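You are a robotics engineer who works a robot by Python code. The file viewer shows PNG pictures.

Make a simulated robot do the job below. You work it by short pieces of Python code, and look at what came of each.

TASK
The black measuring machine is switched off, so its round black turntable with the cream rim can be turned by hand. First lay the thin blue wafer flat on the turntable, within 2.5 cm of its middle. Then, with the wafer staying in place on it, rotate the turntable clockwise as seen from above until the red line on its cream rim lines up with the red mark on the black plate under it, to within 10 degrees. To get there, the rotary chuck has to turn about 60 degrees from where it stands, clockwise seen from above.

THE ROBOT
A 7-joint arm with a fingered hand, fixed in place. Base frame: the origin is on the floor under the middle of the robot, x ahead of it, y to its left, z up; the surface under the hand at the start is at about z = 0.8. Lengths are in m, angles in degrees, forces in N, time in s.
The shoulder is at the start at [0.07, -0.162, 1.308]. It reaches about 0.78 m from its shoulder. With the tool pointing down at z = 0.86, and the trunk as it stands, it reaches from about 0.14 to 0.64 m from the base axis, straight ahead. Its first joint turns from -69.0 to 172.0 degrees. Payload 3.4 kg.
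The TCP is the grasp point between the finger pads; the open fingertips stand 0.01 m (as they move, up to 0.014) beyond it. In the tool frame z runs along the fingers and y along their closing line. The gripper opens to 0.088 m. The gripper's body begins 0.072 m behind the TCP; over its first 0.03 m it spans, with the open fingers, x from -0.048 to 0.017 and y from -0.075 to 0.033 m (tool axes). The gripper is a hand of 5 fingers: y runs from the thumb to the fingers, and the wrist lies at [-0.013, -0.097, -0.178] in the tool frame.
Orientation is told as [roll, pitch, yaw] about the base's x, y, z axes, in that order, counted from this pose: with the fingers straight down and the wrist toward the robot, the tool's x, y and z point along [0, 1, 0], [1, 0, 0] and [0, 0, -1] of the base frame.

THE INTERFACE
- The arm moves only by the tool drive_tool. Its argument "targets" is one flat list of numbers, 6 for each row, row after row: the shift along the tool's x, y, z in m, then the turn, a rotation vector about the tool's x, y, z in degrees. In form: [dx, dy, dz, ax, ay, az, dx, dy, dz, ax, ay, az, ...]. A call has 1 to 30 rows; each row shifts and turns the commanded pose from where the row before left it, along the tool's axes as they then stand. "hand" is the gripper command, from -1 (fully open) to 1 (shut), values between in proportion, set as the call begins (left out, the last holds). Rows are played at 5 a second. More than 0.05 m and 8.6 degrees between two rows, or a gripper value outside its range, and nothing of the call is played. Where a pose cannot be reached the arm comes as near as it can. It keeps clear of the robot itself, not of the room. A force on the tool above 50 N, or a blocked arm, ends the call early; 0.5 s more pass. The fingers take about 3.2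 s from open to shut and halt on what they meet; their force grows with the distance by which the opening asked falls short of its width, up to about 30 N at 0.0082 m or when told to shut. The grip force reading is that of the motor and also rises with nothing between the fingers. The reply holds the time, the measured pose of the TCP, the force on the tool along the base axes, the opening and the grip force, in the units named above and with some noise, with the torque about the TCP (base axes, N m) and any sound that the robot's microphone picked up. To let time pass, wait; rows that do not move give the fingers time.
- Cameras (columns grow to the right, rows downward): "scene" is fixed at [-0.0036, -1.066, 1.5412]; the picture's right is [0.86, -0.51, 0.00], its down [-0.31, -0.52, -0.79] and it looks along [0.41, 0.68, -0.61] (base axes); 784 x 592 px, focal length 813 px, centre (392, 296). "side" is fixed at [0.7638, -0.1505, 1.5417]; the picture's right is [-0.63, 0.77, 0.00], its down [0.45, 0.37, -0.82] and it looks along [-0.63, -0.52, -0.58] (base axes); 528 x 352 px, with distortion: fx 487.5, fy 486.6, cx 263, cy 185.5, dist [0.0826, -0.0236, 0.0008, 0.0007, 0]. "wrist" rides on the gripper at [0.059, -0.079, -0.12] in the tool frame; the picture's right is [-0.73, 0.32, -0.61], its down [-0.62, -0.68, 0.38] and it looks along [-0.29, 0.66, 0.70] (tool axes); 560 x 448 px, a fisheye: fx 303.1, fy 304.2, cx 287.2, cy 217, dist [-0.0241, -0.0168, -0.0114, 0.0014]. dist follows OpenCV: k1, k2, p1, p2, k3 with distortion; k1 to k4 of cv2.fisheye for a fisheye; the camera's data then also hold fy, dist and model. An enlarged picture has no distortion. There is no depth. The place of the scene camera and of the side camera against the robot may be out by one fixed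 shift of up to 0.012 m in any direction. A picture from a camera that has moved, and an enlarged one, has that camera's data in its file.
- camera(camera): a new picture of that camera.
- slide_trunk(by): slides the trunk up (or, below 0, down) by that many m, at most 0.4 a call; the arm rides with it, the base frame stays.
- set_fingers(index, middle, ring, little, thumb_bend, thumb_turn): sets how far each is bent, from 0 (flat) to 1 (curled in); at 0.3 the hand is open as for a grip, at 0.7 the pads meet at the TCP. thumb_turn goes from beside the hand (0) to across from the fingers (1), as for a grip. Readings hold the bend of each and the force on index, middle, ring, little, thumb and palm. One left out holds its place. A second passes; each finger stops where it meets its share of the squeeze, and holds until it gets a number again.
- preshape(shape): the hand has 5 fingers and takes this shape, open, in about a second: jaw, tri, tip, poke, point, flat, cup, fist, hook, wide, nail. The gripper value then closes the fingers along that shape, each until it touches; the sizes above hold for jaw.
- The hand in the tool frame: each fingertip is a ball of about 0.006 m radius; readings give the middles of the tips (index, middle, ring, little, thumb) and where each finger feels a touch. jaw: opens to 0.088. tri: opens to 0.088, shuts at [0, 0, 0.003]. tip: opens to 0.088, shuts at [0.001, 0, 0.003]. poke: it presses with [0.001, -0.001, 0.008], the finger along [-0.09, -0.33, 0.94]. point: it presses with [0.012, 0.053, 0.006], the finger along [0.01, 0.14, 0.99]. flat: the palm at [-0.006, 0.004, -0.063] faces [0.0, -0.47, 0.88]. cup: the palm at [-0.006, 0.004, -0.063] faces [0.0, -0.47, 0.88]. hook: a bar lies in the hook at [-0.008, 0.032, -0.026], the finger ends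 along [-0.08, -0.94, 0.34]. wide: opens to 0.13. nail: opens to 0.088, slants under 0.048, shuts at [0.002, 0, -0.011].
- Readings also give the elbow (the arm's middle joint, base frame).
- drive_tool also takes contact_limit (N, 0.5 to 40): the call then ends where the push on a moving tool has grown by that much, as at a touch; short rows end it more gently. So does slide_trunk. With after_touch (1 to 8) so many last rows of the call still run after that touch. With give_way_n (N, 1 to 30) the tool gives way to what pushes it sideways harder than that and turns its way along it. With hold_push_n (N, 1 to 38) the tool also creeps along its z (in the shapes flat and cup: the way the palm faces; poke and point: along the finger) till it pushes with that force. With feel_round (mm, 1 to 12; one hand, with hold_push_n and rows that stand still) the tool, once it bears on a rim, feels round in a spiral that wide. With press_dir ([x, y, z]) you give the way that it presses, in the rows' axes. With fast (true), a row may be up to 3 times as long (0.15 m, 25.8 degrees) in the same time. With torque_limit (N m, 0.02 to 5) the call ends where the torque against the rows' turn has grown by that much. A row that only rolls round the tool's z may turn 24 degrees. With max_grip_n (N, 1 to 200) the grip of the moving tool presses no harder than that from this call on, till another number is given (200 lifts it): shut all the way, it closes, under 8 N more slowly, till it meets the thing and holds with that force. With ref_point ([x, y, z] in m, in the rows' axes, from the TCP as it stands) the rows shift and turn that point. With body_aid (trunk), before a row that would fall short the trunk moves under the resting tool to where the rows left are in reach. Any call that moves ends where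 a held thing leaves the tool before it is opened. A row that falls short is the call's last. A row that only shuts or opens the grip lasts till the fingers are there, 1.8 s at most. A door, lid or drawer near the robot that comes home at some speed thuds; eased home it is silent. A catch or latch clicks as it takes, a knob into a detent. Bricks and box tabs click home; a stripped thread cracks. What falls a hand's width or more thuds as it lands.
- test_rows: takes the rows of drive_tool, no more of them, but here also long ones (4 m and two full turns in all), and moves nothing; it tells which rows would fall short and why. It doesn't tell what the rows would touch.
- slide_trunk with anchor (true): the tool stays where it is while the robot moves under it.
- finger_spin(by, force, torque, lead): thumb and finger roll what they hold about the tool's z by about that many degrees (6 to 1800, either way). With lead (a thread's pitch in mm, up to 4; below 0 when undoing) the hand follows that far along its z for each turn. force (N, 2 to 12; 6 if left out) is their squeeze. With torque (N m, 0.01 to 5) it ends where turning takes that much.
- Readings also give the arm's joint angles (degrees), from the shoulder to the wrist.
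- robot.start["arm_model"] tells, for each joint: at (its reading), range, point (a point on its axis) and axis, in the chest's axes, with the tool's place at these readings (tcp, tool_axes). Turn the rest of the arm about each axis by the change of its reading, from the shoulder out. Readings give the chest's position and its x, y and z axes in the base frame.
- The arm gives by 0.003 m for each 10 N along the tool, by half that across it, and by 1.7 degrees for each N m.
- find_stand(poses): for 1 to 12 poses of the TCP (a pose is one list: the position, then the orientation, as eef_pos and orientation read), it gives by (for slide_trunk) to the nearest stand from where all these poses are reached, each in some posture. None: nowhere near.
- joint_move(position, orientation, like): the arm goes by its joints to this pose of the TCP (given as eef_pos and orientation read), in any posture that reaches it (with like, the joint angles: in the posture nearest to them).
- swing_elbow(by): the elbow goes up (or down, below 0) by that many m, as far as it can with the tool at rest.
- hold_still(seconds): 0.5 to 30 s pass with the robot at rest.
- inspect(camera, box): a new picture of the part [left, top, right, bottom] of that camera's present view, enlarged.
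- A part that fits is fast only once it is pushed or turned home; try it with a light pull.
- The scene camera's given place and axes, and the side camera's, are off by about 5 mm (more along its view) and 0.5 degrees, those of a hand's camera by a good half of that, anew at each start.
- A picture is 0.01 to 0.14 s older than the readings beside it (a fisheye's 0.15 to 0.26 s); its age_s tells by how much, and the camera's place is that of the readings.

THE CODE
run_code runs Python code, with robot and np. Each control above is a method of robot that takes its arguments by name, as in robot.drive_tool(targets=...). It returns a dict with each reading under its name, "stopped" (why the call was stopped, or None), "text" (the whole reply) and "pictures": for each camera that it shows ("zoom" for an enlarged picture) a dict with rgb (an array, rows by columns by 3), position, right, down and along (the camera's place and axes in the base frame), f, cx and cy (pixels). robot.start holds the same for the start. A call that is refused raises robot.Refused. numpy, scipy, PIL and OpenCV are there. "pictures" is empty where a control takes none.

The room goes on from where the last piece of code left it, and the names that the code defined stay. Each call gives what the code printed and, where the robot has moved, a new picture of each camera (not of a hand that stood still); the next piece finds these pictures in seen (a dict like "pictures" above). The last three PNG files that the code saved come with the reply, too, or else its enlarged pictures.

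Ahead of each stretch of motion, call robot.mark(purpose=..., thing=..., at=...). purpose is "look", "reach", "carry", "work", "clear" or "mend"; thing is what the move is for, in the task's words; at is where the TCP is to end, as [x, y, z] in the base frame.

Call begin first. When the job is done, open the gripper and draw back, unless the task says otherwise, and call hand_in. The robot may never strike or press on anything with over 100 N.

Request:
begin()

```text
The code runs in /workdir/runs/start0.
t: 0.0
eef_pos: [0.2642, -0.3724, 1.213]
orientation: [0.1, -0.1, 0.1]
ft_force: [0.0, -0.9, -0.1]
wrist_torque: [0.01, -0.02, 0.0]
opening: 0.0879
grasp_force: 0.0
shape: jaw
bend: [0.3, 0.3, 0.3, 0.3, 0.3, 0.97]
finger forces: [0.0, 0.0, 0.0, 0.0, 0.0, 0.1]
fingertips: [[0.0049, 0.0488, 0.0016], [-0.009, 0.0506, 0.0035], [-0.0233, 0.0498, 0.0], [-0.0361, 0.0482, -0.0153], [0.0, -0.0499, 0.0017]]
joint angles: [66.0, 131.1, -58.3, 139.5, 100.5, -50.5, 15.7]
elbow: [-0.0943, -0.4111, 1.3957]
trunk travel left (down, up): [-0.794, 0.146]
chest position: [-0.0024, -0.0026, 1.3075]
chest axes: [[1.0, 0.0002, 0.0008], [-0.0002, 1.0, 0.0023], [-0.0008, -0.0023, 1.0]]
at 0 s; pictures: scene, wrist, side
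```

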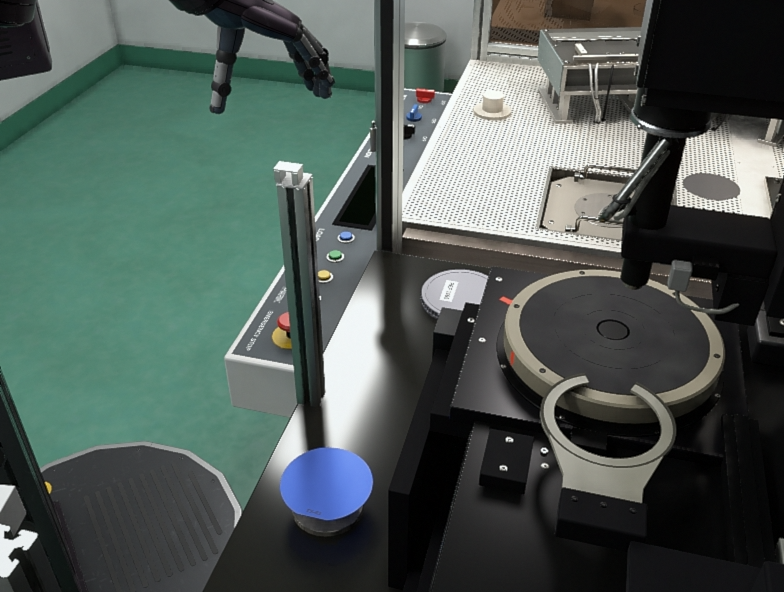

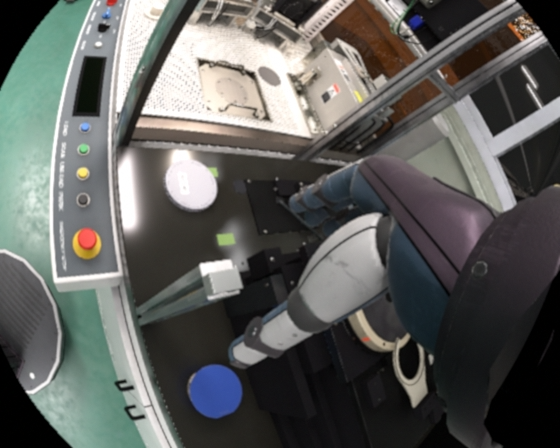

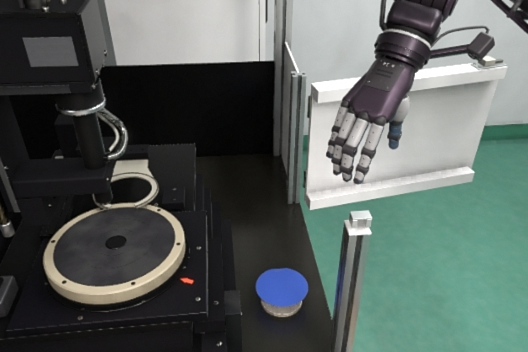

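```python
print(robot.start.keys())
print(robot.start['arm_model'])
for k,v in robot.start['pictures'].items():
    print(k,{a:b for a,b in v.items() if a!='rgb'})
z1=robot.inspect(camera='scene',box=[260,425,400,545])
z2=robot.inspect(camera='side',box=[240,255,330,325])
z3=robot.inspect(camera='scene',box=[440,190,784,470])
```

```text
dict_keys(['stopped', 'text', 't', 'eef_pos', 'orientation', 'ft_force', 'wrist_torque', 'opening', 'grasp_force', 'shape', 'bend', 'finger forces', 'fingertips', 'joint angles', 'elbow', 'trunk travel left (down, up)', 'chest position', 'chest axes', 'pictures', 'arm_model'])
{'at': [65.99, 131.1, -58.28, 139.51, 100.49, -50.51, 15.73], 'range': [[-66.0, 170.0], [-23.0, 147.0], [-147.0, 147.0], [2.0, 144.0], [-164.0, 164.0], [-81.0, 81.0], [-172.0, 172.0]], 'point': [[0.071, -0.0921, 0.0002], [0.071, -0.1587, 0.0003], [0.0154, -0.2284, 0.0253], [-0.0917, -0.4072, 0.0899], [-0.0039, -0.4157, 0.0945], [0.1693, -0.3785, 0.0834], [0.2024, -0.3786, 0.0395]], 'axis': [[0.0, -1.0, 0.0023], [-0.4076, -0.0021, -0.9131], [-0.6003, -0.7529, 0.2697], [-0.0151, 0.3478, 0.9374], [0.9758, 0.2099, -0.0622], [0.2174, -0.9618, 0.1662], [0.6013, -0.0021, -0.799]], 'slides': [False, False, False, False, False, False, False], 'tcp': [0.2661, -0.3664, -0.0945], 'tool_axes': [[-0.0009, 1.0, -0.0033], [1.0, 0.0009, -0.0006], [-0.0006, -0.0033, -1.0]]}
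scene {'position': array([-0.0036, -1.066 ,  1.5412]), 'right': array([ 0.8594, -0.5113,  0.    ]), 'down': array([-0.3112, -0.5231, -0.7934]), 'along': array([ 0.4056,  0.6818, -0.6087]), 'f': 813.3, 'cx': 392.0, 'cy': 296.0, 'age_s': 0.035}
wrist {'position': array([ 0.184 , -0.3129,  1.3319]), 'right': array([ 0.3227, -0.7267,  0.6065]), 'down': array([-0.6803, -0.6236, -0.3851]), 'along': array([ 0.658 , -0.2883, -0.6956]), 'f': 303.1, 'cx': 287.2, 'cy': 217.0, 'fy': 304.2, 'dist': array([-0.0241, -0.0168, -0.0114,  0.0014]), 'model': 'fisheye', 'age_s': 0.162}
side {'position': array([ 0.7638, -0.1505,  1.5417]), 'right': array([-0.6347,  0.7727,  0.    ]), 'down': array([ 0.4466,  0.3669, -0.8161]), 'along': array([-0.6306, -0.518 , -0.5779]), 'f': 487.5, 'cx': 263.0, 'cy': 185.5, 'fy': 486.6, 'dist': array([ 0.0826, -0.0236,  0.0008,  0.0007,  0.    ]), 'model': 'radial', 'age_s': 0.02}
at 0 s; pictures: 002_zoom.png, 003_zoom.png, 004_zoom.png
```

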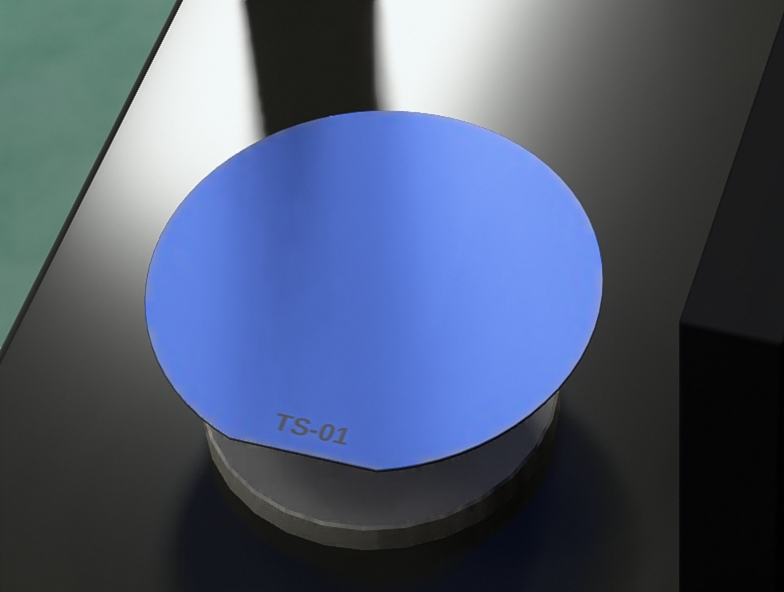

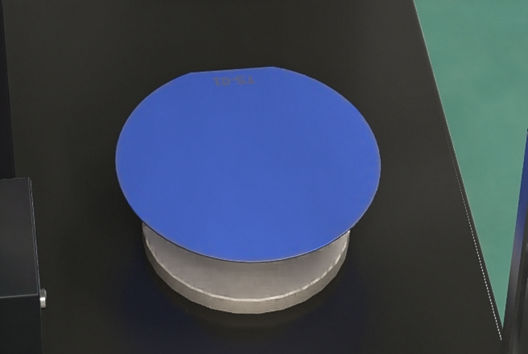

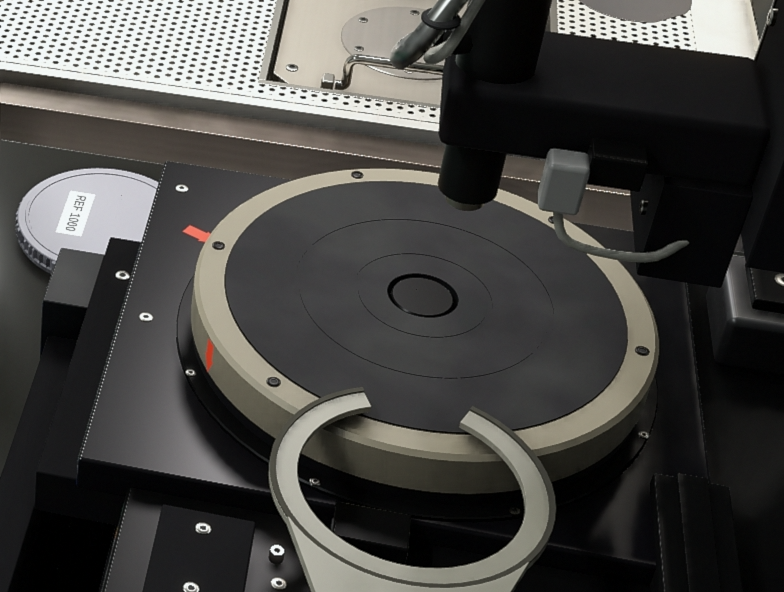

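```python
z4=robot.inspect(camera='side',box=[20,150,230,330])
z5=robot.inspect(camera='side',box=[0,0,260,260])
z6=robot.inspect(camera='wrist',box=[170,340,270,440])
for z in (z1,z2,z3,z4,z5,z6):
    v=z['pictures']['zoom'];print(v['rgb'].shape,{a:b for a,b in v.items() if a!='rgb'})
```

```text
(592, 784, 3) {'position': array([-0.0036, -1.066 ,  1.5412]), 'right': array([ 0.8594, -0.5113,  0.    ]), 'down': array([-0.3112, -0.5231, -0.7934]), 'along': array([ 0.4056,  0.6818, -0.6087]), 'f': 4012.0, 'cx': 697.9, 'cy': -636.4, 'age_s': 0.035}
(354, 528, 3) {'position': array([ 0.7638, -0.1505,  1.5417]), 'right': array([-0.6347,  0.7727,  0.    ]), 'down': array([ 0.4466,  0.3669, -0.8161]), 'along': array([-0.6306, -0.518 , -0.5779]), 'f': 2488.8, 'cx': 152.1, 'cy': -354.2, 'age_s': 0.02}
(592, 784, 3) {'position': array([-0.0036, -1.066 ,  1.5412]), 'right': array([ 0.8594, -0.5113,  0.    ]), 'down': array([-0.3112, -0.5231, -0.7934]), 'along': array([ 0.4056,  0.6818, -0.6087]), 'f': 1719.4, 'cx': -44.8, 'cy': 224.1, 'age_s': 0.035}
(354, 528, 3) {'position': array([ 0.7638, -0.1505,  1.5417]), 'right': array([-0.6347,  0.7727,  0.    ]), 'down': array([ 0.4466,  0.3669, -0.8161]), 'along': array([-0.6306, -0.518 , -0.5779]), 'f': 963.6, 'cx': 532.3, 'cy': 70.2, 'age_s': 0.02}
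(354, 528, 3) {'position': array([ 0.7638, -0.1505,  1.5417]), 'right': array([-0.6347,  0.7727,  0.    ]), 'down': array([ 0.4466,  0.3669, -0.8161]), 'along': array([-0.6306, -0.518 , -0.5779]), 'f': 668.0, 'cx': 376.9, 'cy': 252.0, 'age_s': 0.02}
(560, 560, 3) {'position': array([ 0.184 , -0.3129,  1.3319]), 'right': array([ 0.3227, -0.7267,  0.6065]), 'down': array([-0.6803, -0.6236, -0.3851]), 'along': array([ 0.658 , -0.2883, -0.6956]), 'f': 954.7, 'cx': 564.7, 'cy': -411.4, 'age_s': 0.162}
at 0 s; pictures: 005_zoom.png, 006_zoom.png, 007_zoom.png
```

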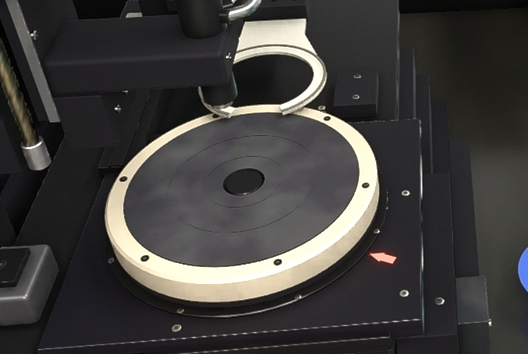

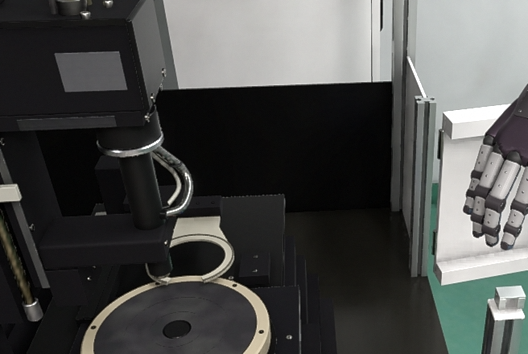

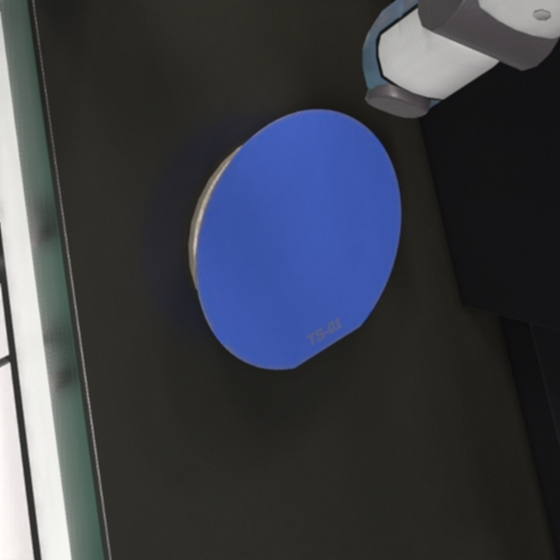

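```python
import cv2
from PIL import Image, ImageDraw
from scipy.optimize import least_squares
from scipy.spatial.transform import Rotation as Rot
np.set_printoptions(precision=4,suppress=True,linewidth=150)
def P(z): return z['pictures']['zoom']
def ray(c,u,v):
    K=np.array([[c['f'],0,c['cx']],[0,c.get('fy',c['f']),c['cy']],[0,0,1.]])
    pt=np.array([[[u,v]]],float)
    if c.get('model')=='fisheye': x,y=cv2.fisheye.undistortPoints(pt,K,np.array(c['dist'],float))[0,0]
    elif 'dist' in c: x,y=cv2.undistortPoints(pt,K,np.array(c['dist'],float))[0,0]
    else: x,y=(u-c['cx'])/c['f'],(v-c['cy'])/c['f']
    d=x*c['right']+y*c['down']+c['along']
    return np.array(c['position']),d/np.linalg.norm(d)
def proj(c,p):
    p=np.atleast_2d(p)-c['position']
    q=np.stack([p@c['right'],p@c['down'],p@c['along']],1)
    K=np.array([[c['f'],0,c['cx']],[0,c.get('fy',c['f']),c['cy']],[0,0,1.]])
    if c.get('model')=='fisheye': return cv2.fisheye.projectPoints(q[None],np.zeros(3),np.zeros(3),K,np.array(c['dist'],float))[0][0]
    return cv2.projectPoints(q,np.zeros(3),np.zeros(3),K,np.array(c.get('dist',np.zeros(5)),float))[0][:,0]
def tri(*obs):
    A=np.zeros((3,3));b=np.zeros(3);rs=[]
    for c,u,v in obs:
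        o,d=ray(c,u,v);M=np.eye(3)-np.outer(d,d);A+=M;b+=M@o;rs.append((o,M))
    p=np.linalg.solve(A,b)
    return p,[round(float(np.linalg.norm(M@(p-o))),4) for o,M in rs]
def onz(c,u,v,z):
    o,d=ray(c,u,v);return o+d*(z-o[2])/d[2]
S0=robot.start['pictures']
print('flat corner A',tri((P(z1),230,438),(P(z2),274,67),(P(z6),296,368)))
print('flat corner B',tri((P(z1),378,470),(P(z2),190,73),(P(z6),360,326)))
def bluemask(c):
    im=c['rgb'].astype(int)
    m=((im[...,2]-im[...,0]>45)&(im[...,2]-im[...,1]>35)).astype(np.uint8)
    return m
def contour(m):
    cs,_=cv2.findContours(m,cv2.RETR_EXTERNAL,cv2.CHAIN_APPROX_NONE)
    return max(cs,key=cv2.contourArea)[:,0].astype(float)
def circ(pts):
    r=least_squares(lambda p:np.hypot(pts[:,0]-p[0],pts[:,1]-p[1])-p[2],[*pts[:,:2].mean(0),.05],loss='cauchy',f_scale=0.0004)
    return r.x,np.median(abs(r.fun))
for z in (z1,z2,z6):
    c=P(z);ct=contour(bluemask(c))[::4]
    for h in (0.82,0.83,0.84,0.85):
        print(h,circ(np.array([onz(c,u,v,h) for u,v in ct])))
print('centre',tri((P(z3),423,295),(P(z4),243,181)))
print('red mark',tri((P(z3),185,229),(P(z4),396,261)))
print('post top',tri((S0['scene'],289,167),(S0['side'],361,215),(S0['wrist'],224,279)))
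```

```text
flat corner A (array([ 0.1882, -0.5576,  0.8429]), [0.0041, 0.0033, 0.001])
flat corner B (array([ 0.2114, -0.5805,  0.8424]), [0.0039, 0.0037, 0.0002])
0.82 (array([ 0.2382, -0.5155,  0.0517]), np.float64(0.0001254982016834008))
0.83 (array([ 0.2349, -0.5231,  0.0509]), np.float64(0.00012372144701942173))
0.84 (array([ 0.2315, -0.5307,  0.0502]), np.float64(0.00012194380016470469))
0.85 (array([ 0.2282, -0.5384,  0.0495]), np.float64(0.00012015904225192581))
0.82 (array([ 0.2191, -0.55  ,  0.0511]), np.float64(0.00014854882709917222))
0.83 (array([ 0.2267, -0.5445,  0.0504]), np.float64(0.00014647220108774534))
0.84 (array([ 0.2342, -0.5389,  0.0497]), np.float64(0.00014439528068971308))
0.85 (array([ 0.2418, -0.5334,  0.049 ]), np.float64(0.00014231780258507076))
0.82 (array([ 0.2352, -0.5463,  0.0512]), np.float64(0.00016125362568915336))
0.83 (array([ 0.2342, -0.5417,  0.0502]), np.float64(0.0001585856252184631))
0.84 (array([ 0.2332, -0.5372,  0.0492]), np.float64(0.00015631801268998352))
0.85 (array([ 0.2322, -0.5326,  0.0482]), np.float64(0.00015270968896285292))
centre (array([ 0.4781, -0.6674,  1.0497]), [0.0017, 0.0017])
red mark (array([ 0.4424, -0.5426,  1.0179]), [0.0012, 0.0012])
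post top (array([ 0.2853, -0.3715,  1.1336]), [0.0032, 0.0026, 0.0035])
at 0 s; pictures: none, as the robot has not moved
```

```python
def gam(c,name,g=0.5,scale=1):
    im=(255*(c['rgb']/255.)**g).astype(np.uint8)
    im=Image.fromarray(im)
    if scale!=1: im=im.resize((int(im.width*scale),int(im.height*scale)),Image.BICUBIC)
    im.save(name)
z7=robot.inspect(camera='scene',box=[580,150,784,340])
z8=robot.inspect(camera='side',box=[10,120,170,230])
gam(P(z7),'a.png');gam(P(z8),'b.png',0.55,2);gam(S0['scene'],'c.png',0.5,1.5)
```

```text
at 0 s; pictures: a.png, b.png, c.png
```

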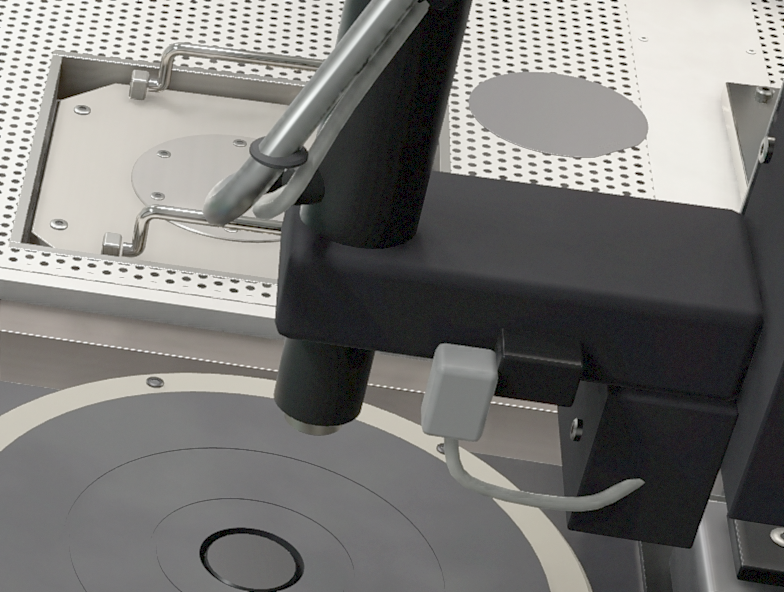

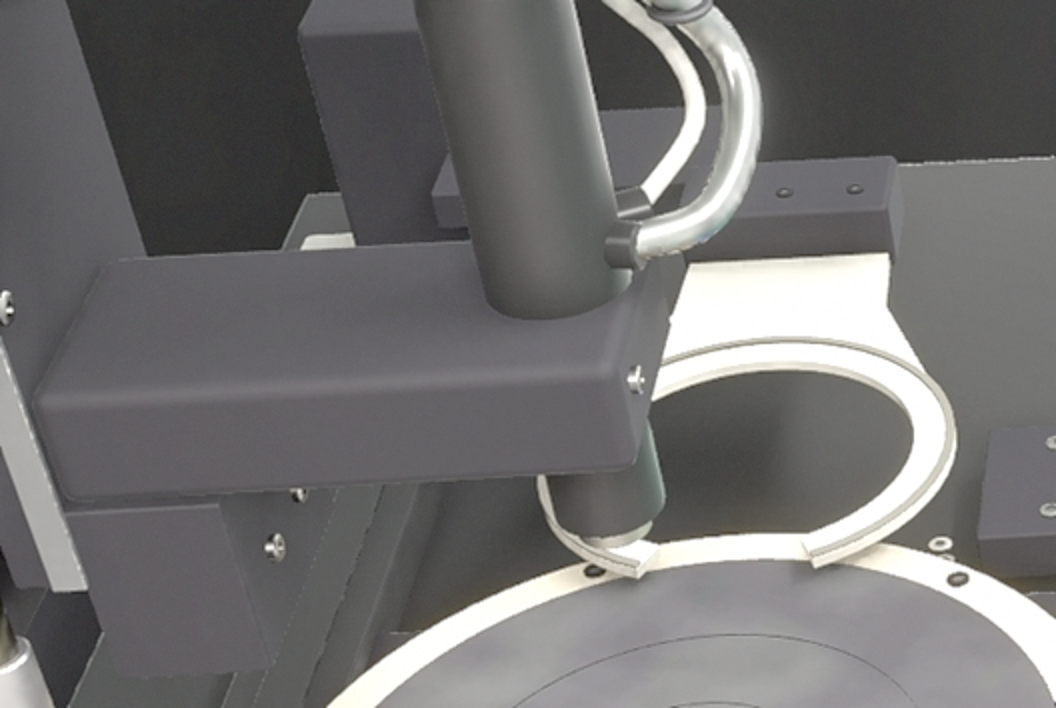

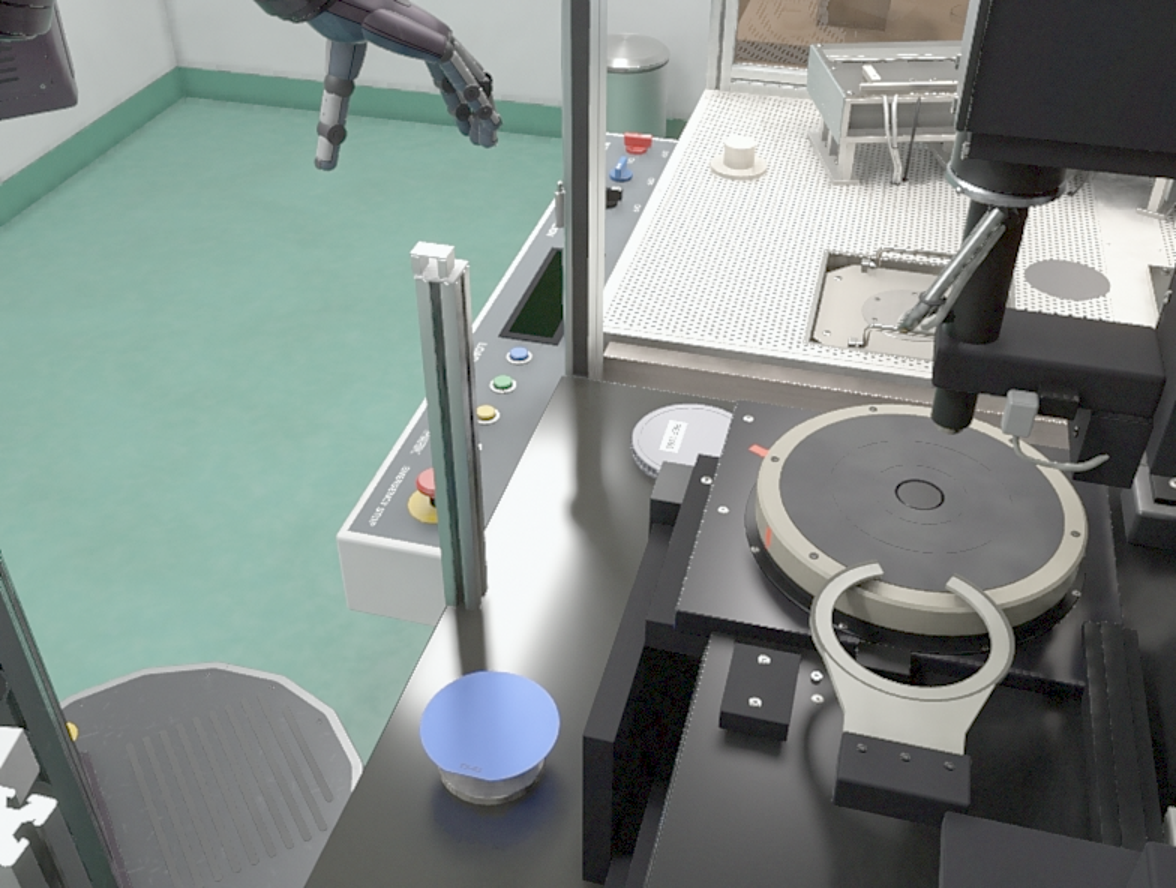

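```python
c7,c8=P(z7),P(z8);c3,c4=P(z3),P(z4)
print('lens tip',tri((c7,315,424),(c8,616/2,531/2)))
print('fork tip L',tri((c3,369,405),(c8,815/2,562/2)))
print('fork tip R',tri((c3,461,426),(c8,640/2,572/2)))
# screws
sc3=[(357,175),(218,245),(273,381),(642,350),(551,219)]
sc4=[(145,258),(278,261),(366,185),(327,118),(215,115),(123,179)]
for h in (1.05,):
    print([onz(c3,*p,h) for p in sc3]);print([onz(c4,*p,h) for p in sc4])
```

```text
lens tip (array([ 0.4726, -0.6829,  1.1129]), [0.001, 0.001])
fork tip L (array([ 0.407 , -0.7099,  1.0514]), [0.0005, 0.0005])
fork tip R (array([ 0.4351, -0.739 ,  1.0503]), [0.0038, 0.0038])
[array([ 0.5121, -0.5822,  1.05  ]), array([ 0.4199, -0.5915,  1.05  ]), array([ 0.383 , -0.6769,  1.05  ]), array([ 0.5313, -0.7424,  1.05  ]), array([ 0.567 , -0.6559,  1.05  ])]
[array([ 0.5713, -0.6556,  1.05  ]), array([ 0.5147, -0.5822,  1.05  ]), array([ 0.4231, -0.5931,  1.05  ]), array([ 0.3875, -0.6788,  1.05  ]), array([ 0.4438, -0.7536,  1.05  ]), array([ 0.5359, -0.7411,  1.05  ])]
at 0 s; pictures: none, as the robot has not moved
```

```python
z9=robot.inspect(camera='scene',box=[180,0,350,128])
z10=robot.inspect(camera='side',box=[310,60,430,190])
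z11=robot.inspect(camera='side',box=[300,0,528,200])
gam(P(z9),'a.png',0.6,1.4);gam(P(z10),'b.png',0.7,2);gam(P(z11),'c.png',0.7,2)
```

```text
at 0 s; pictures: a.png, b.png, c.png
```

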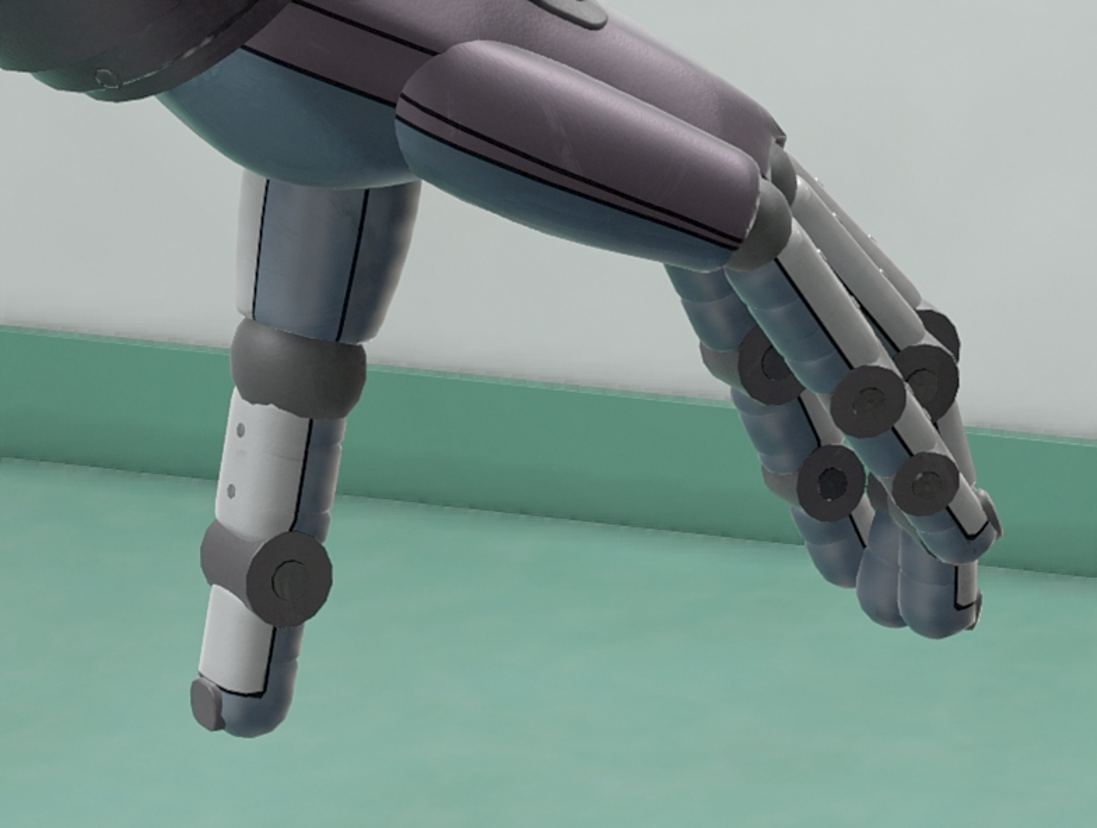

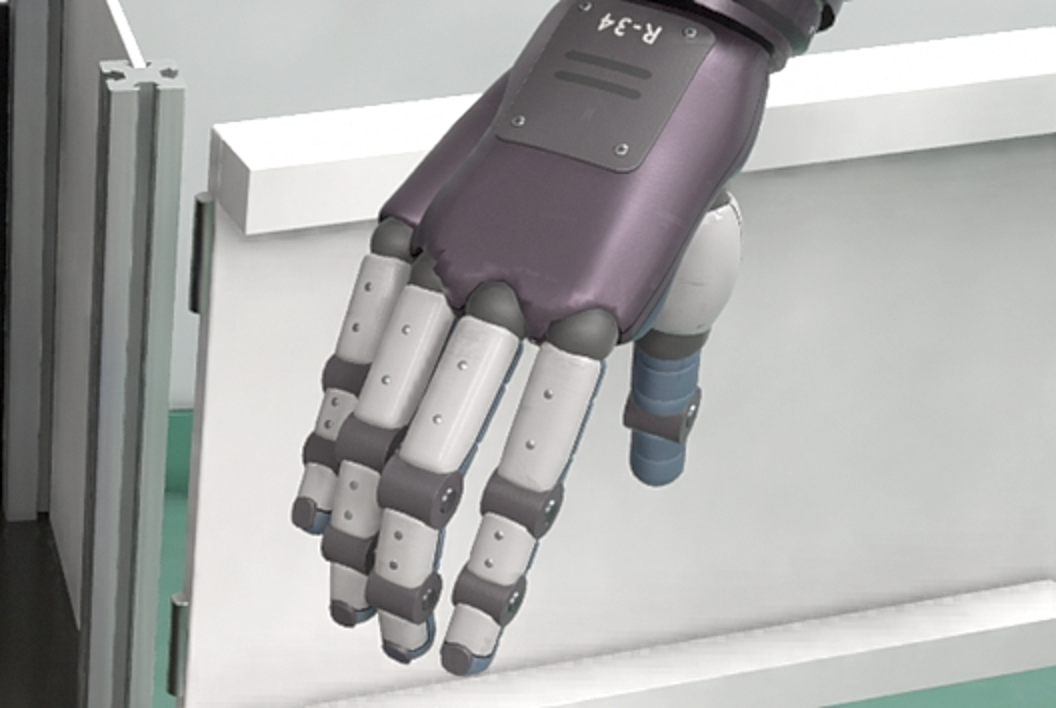

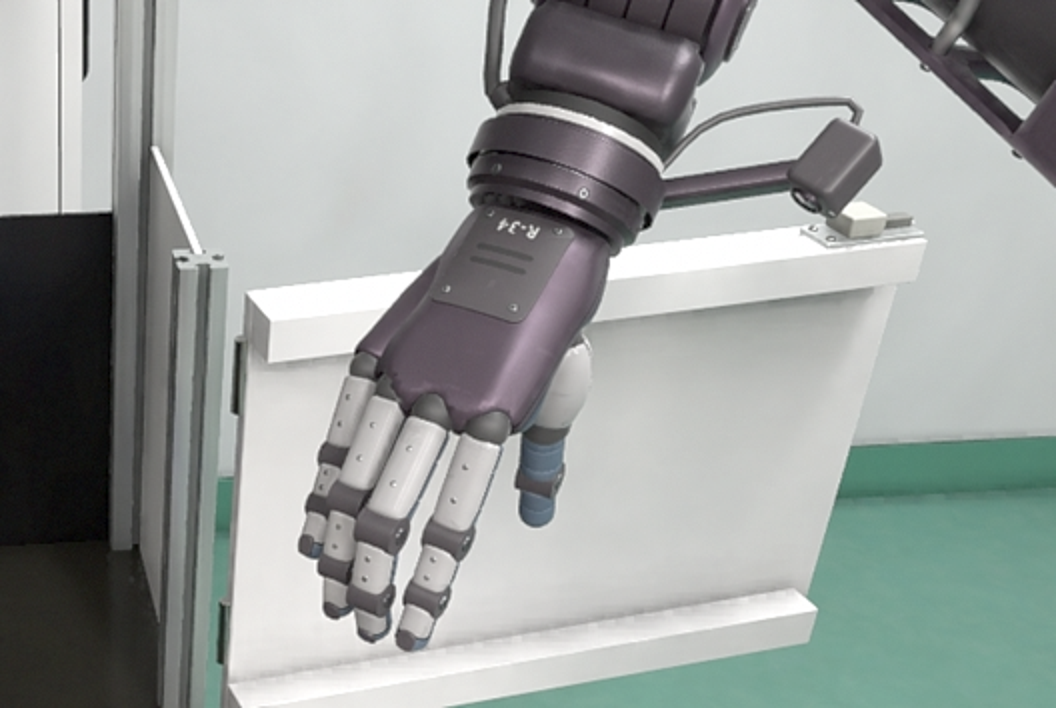

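```python
R0=np.array([[0,1,0],[1,0,0],[0,0,-1.]]).T
def Rtool(o): return Rot.from_euler('xyz',o,degrees=True).as_matrix()@R0
def ori(R): return Rot.from_matrix(R@R0.T).as_euler('xyz',degrees=True)
def tips(r): return np.array(r['eef_pos'])+np.array(r['fingertips'])@Rtool(r['orientation']).T
c9,c10,c11=P(z9),P(z10),P(z11)
T0=tips(robot.start)
print(proj(c9,T0)*1.4);print(proj(c10,T0)*2);print(proj(P(z6),T0[4]))
z12=robot.inspect(camera='wrist',box=[330,280,450,410])
z13=robot.inspect(camera='wrist',box=[120,140,340,340])
z14=robot.inspect(camera='scene',box=[560,0,784,240])
gam(P(z12),'a.png',0.6,1.4);gam(P(z13),'b.png',0.5,1.6);gam(P(z14),'c.png',0.5,1.3)
```

```text
[[813.9356 591.8382]
 [865.7643 633.4517]
 [902.3665 646.8584]
 [926.467  582.4342]
 [215.8976 748.2733]]
[[485.7316 631.5437]
 [425.962  620.0089]
 [374.4195 583.215 ]
 [335.7081 503.4919]
 [671.9431 450.0691]]
[[406.0548  85.5404]]
at 0 s; pictures: a.png, b.png, c.png
```

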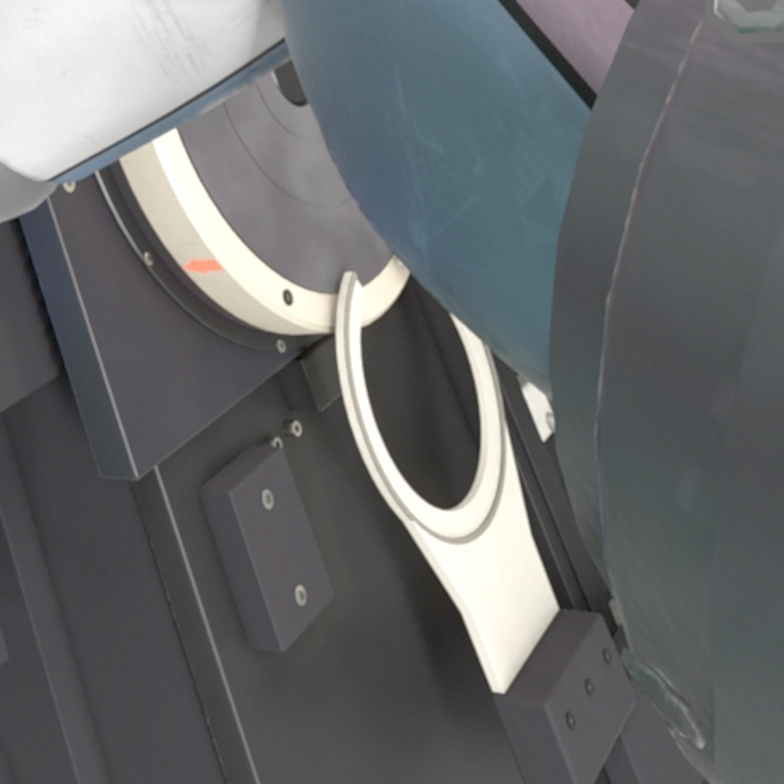

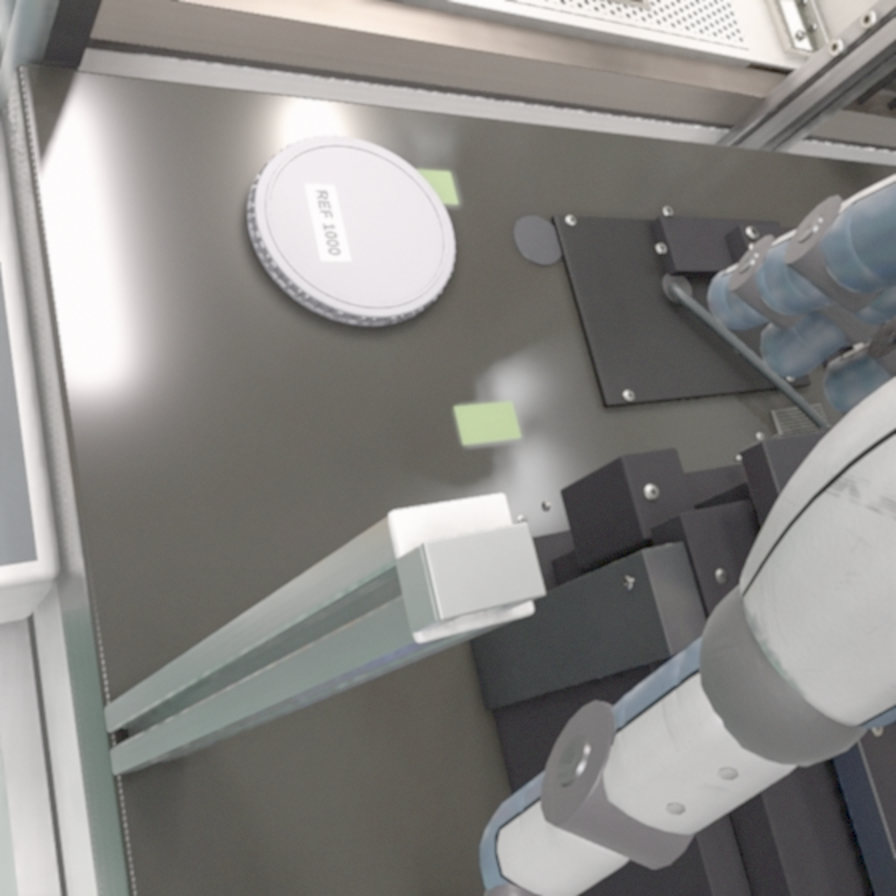

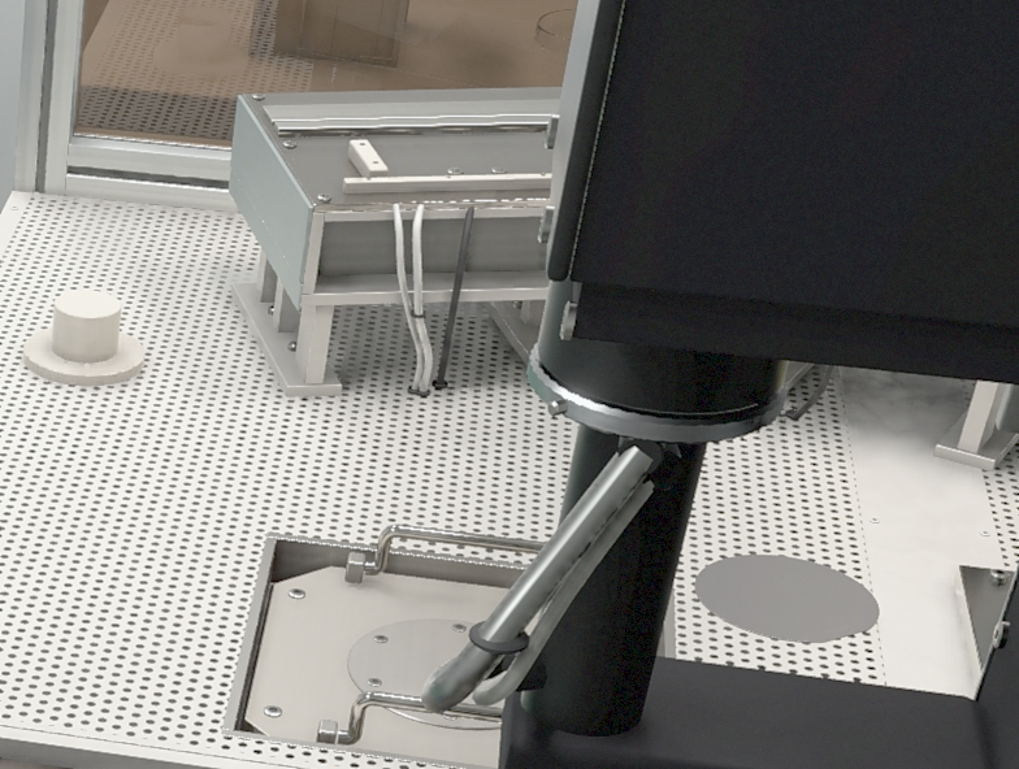

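```python
c1,c2,c5,c6,c12,c13,c14=[P(z) for z in (z1,z2,z5,z6,z12,z13,z14)]
def which(c):
    p=np.array(c['position'])
    if np.linalg.norm(p-S0['scene']['position'])<1e-3: return 0
    if np.linalg.norm(p-S0['side']['position'])<1e-3: return 1
    return 2
CAL=np.zeros((3,6))
def cor(c,cal=None):
    cal=CAL if cal is None else cal
    k=which(c);d=dict(c)
    A=np.stack([c['right'],c['down'],c['along']],1)
    U,_,Vt=np.linalg.svd(A);A=U@Vt
    d['position']=np.array(c['position'])+(cal[k,:3] if k<2 else A@cal[k,:3])
    A=A@Rot.from_rotvec(cal[k,3:]).as_matrix()
    d['right'],d['down'],d['along']=A.T
    return d
known=[(c9,252/1.4,702/1.4,T0[4]),(c9,838/1.4,555/1.4,T0[0]),(c9,890/1.4,592/1.4,T0[1]),(c9,935/1.4,603/1.4,T0[2]),(c9,960/1.4,533/1.4,T0[3]),
 (c10,234,324,T0[0]),(c10,205,319,T0[1]),(c10,176,301.5,T0[2]),(c10,157,257.5,T0[3]),(c10,328,231,T0[4]),
 (c6,405,66,T0[4]),(c13,738/1.6,300/1.6,T0[0]),(c13,792/1.6,349/1.6,T0[1])]
pts=[[(c1,230,438),(c2,274,67),(c6,296,368)],[(c1,378,470),(c2,190,73),(c6,360,326)],
 [(c3,357,175),(c4,278,261)],[(c3,218,245),(c4,366,185)],[(c3,273,381),(c4,327,118),(c12,288/1.4,297/1.4)],[(c3,642,350),(c4,123,179)],[(c3,551,219),(c4,145,258)],
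 [(c3,203,527),(c4,356,97),(c12,267/1.4,499/1.4)],[(c3,191,588),(c4,358,76),(c12,300/1.4,595/1.4)],
 [(c3,146,316),(c4,405,193),(c12,69/1.4,186/1.4)],[(c3,181,188),(c4,404,293)],[(c3,122,274),(c4,440,301),(c13,720/1.6,575/1.6)]]
cts=[(c,contour(bluemask(c))[::25]) for c in (c1,c2,c6)]
def res(x):
    cal=x[:18].reshape(3,6).copy();sh=x[18:21];w=x[21:25]
    r=list((cal[:2,:3]/0.005).ravel())+list((cal[:2,3:]/np.radians(.5)).ravel())+list(cal[2,:3]/0.003)+list(cal[2,3:]/np.radians(.3))+list(sh/0.006)
    cal[:2,:3]+=sh
    for c,u,v,p in known:
        o,d=ray(cor(c,cal),u,v);r+=list(np.cross(p-o,d)/0.0008)
    for ob in pts:
        ob=[(cor(c,cal),u,v) for c,u,v in ob];p,_=tri(*ob)
        for c,u,v in ob:
            o,d=ray(c,u,v);r+=list(np.cross(p-o,d)/0.0005)
    for c,ct in cts:
        cc=cor(c,cal);q=np.array([onz(cc,u,v,w[2]) for u,v in ct])
        r+=list((np.hypot(q[:,0]-w[0],q[:,1]-w[1])-w[3])/0.001)
    return np.array(r)
sol=least_squares(res,np.r_[np.zeros(21),.233,-.535,.84,.05],loss='soft_l1',x_scale=0.01)
CAL=sol.x[:18].reshape(3,6).copy();CAL[:2,:3]+=sol.x[18:21]
print(CAL,sol.x[21:],sol.cost, np.sqrt(np.diag(np.linalg.inv(sol.jac.T@sol.jac)))[21:])
def T(*ob): return tri(*[(cor(c),u,v) for c,u,v in ob])
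PP=[T(*ob) for ob in pts]
for p in PP: print(p)
print(circ(np.array([p[0] for p in PP[2:7]])))
```

```text
[[-0.0025 -0.0012 -0.0095  0.0049 -0.0024 -0.0077]
 [-0.0081 -0.0017 -0.004   0.0049  0.0028  0.0024]
 [ 0.0007 -0.0019 -0.0063 -0.0099  0.0021  0.0012]] [ 0.2264 -0.5378  0.8446  0.0493] 28.160176677283644 [0.0017 0.0016 0.0022 0.0003]
(array([ 0.1815, -0.5598,  0.8446]), [0.0001, 0.0005, 0.0005])
(array([ 0.2046, -0.5827,  0.8444]), [0.0001, 0.0001, 0.0001])
(array([ 0.5041, -0.5838,  1.0497]), [0.0003, 0.0003])
(array([ 0.4124, -0.5944,  1.0498]), [0.0002, 0.0002])
(array([ 0.3763, -0.6797,  1.05  ]), [0.0002, 0.0002, 0.0001])
(array([ 0.5242, -0.7426,  1.0497]), [0.0, 0.0])
(array([ 0.5599, -0.6566,  1.0497]), [0.0004, 0.0004])
(array([ 0.3189, -0.7119,  1.0235]), [0.0001, 0.0001, 0.0001])
(array([ 0.2961, -0.7346,  1.0235]), [0.0002, 0.0002, 0.0003])
(array([ 0.3772, -0.5912,  1.0192]), [0.0005, 0.0004, 0.0007])
(array([ 0.4516, -0.5172,  1.0191]), [0.0001, 0.0001])
(array([ 0.4167, -0.519 ,  0.9785]), [0.0005, 0.0004, 0.0003])
(array([ 0.4681, -0.6689,  0.0926]), np.float64(0.0001417772252568783))
at 0 s; pictures: none, as the robot has not moved
```

```python
C=np.array([0.4681,-0.6689,1.049]);Fm=np.array([-1,1,0])/2**.5;Lm=np.array([1,1,0])/2**.5;Z=np.array([0,0,1.])
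MM=np.stack([Fm,Lm,Z])
def m(p): return (np.array(p)-C)@MM.T
def w(q): return C+np.array(q)@MM
def TM(n,*ob):
    p,e=T(*ob);print(n,m(p),e);return p
def onplane(c,u,v,ax,val):
    o,d=ray(cor(c),u,v);o=m(o);d=MM@d;return o+d*(val-o[ax])/d[ax]
TM('centre',(c3,423,295),(c4,243,181))
TM('lens tip',(c7,315,422),(c8,616/2,529/2))
TM('lens body bottom',(c7,318,402),(c8,611/2,503/2))
TM('cable apex',(c7,222,208),(c8,740/2,140/2))
TM('cable tie',(c7,278,152),(c8,680/2,8/2))
TM('fork L',(c3,369,405),(c8,815/2,562/2),(c12,360/1.4,280/1.4))
TM('red mark outer',(c3,185,229),(c4,396,261))
TM('red line top',(c3,211,343),(c12,222/1.4,266/1.4))
TM('red line bot',(c3,209,368),(c12,185/1.4,266/1.4))
TM('post top',(S0['scene'],289,167),(S0['side'],361,215),(c13,484/1.6,572/1.6))
TM('plate corner',(c3,79,459),(c12,137/1.4,478/1.4))
print('wafer',m(sol.x[21:24]))
print('shoulder',m([0.07,-0.162,1.308]),'base',m([0,0,0]),'tcp',m(robot.start['eef_pos']))
print('cams',m(cor(c1)['position']),m(cor(c2)['position']))
for n,c,u,v in [('post base',S0['scene'],298,403),('post base',S0['scene'],320,405),('post base',S0['scene'],325,396),('table edge',S0['scene'],204,590),('table edge',S0['scene'],376,251),('stage base',S0['scene'],390,585)]:
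    print(n,onplane(c,u,v,2,0.8-C[2]))
# ortho views
def ortho(c,h,fr,lr,s=0.0005,g=0.5):
    ff,ll=np.meshgrid(np.arange(fr[0],fr[1],s),np.arange(lr[1],lr[0],-s),indexing='ij')
    q=w(np.stack([ff,ll,0*ff+h],-1).reshape(-1,3));uv=proj(cor(c),q).reshape(*ff.shape,2).astype(np.float32)
    return cv2.remap((255*(c['rgb']/255.)**g).astype(np.uint8),uv[...,0],uv[...,1],cv2.INTER_LINEAR)
z15=robot.inspect(camera='wrist',box=[180,260,380,448]);z16=robot.inspect(camera='side',box=[170,160,400,352]);z17=robot.inspect(camera='scene',box=[260,280,560,592])
c15,c16,c17=P(z15),P(z16),P(z17)
gam(c15,'a.png',0.45,1.6);gam(c16,'b.png',0.5,2);gam(c17,'c.png',0.45,1.3)
```

```text
centre [-0.0003  0.0001  0.0014] [0.0001, 0.0001]
lens tip [-0.0072 -0.0151  0.0645] [0.0004, 0.0004]
lens body bottom [-0.0069 -0.0153  0.0715] [0.0002, 0.0002]
cable apex [ 0.0295 -0.0444  0.1457] [0.0002, 0.0002]
cable tie [ 0.0193 -0.0581  0.1713] [0.0, 0.0]
fork L [ 0.019  -0.0801  0.0051] [0.0012, 0.0027, 0.0026]
red mark outer [ 0.1123  0.0633 -0.0309] [0.0005, 0.0005]
red line top [ 0.0856 -0.0519 -0.0017] [0.0003, 0.0003]
red line bot [ 0.0855 -0.0505 -0.0177] [0.0002, 0.0002]
post top [0.3421 0.0755 0.084 ] [0.0006, 0.0005, 0.0002]
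plate corner [ 0.1309 -0.1054 -0.0313] [0.0002, 0.0002]
wafer [ 0.2636 -0.0782 -0.2044]
shoulder [0.6399 0.0769 0.259 ] base [ 0.804  0.142 -1.049] tcp [0.3538 0.0655 0.164 ]
cams [ 0.0537 -0.617   0.4827] [0.162  0.5687 0.4887]
post base [ 0.3521  0.0685 -0.249 ]
post base [ 0.3241  0.0722 -0.249 ]
post base [ 0.3231  0.0893 -0.249 ]
table edge [ 0.3529 -0.2062 -0.249 ]
table edge [ 0.3487  0.425  -0.249 ]
stage base [ 0.1734 -0.1529 -0.249 ]
at 0 s; pictures: a.png, b.png, c.png
```

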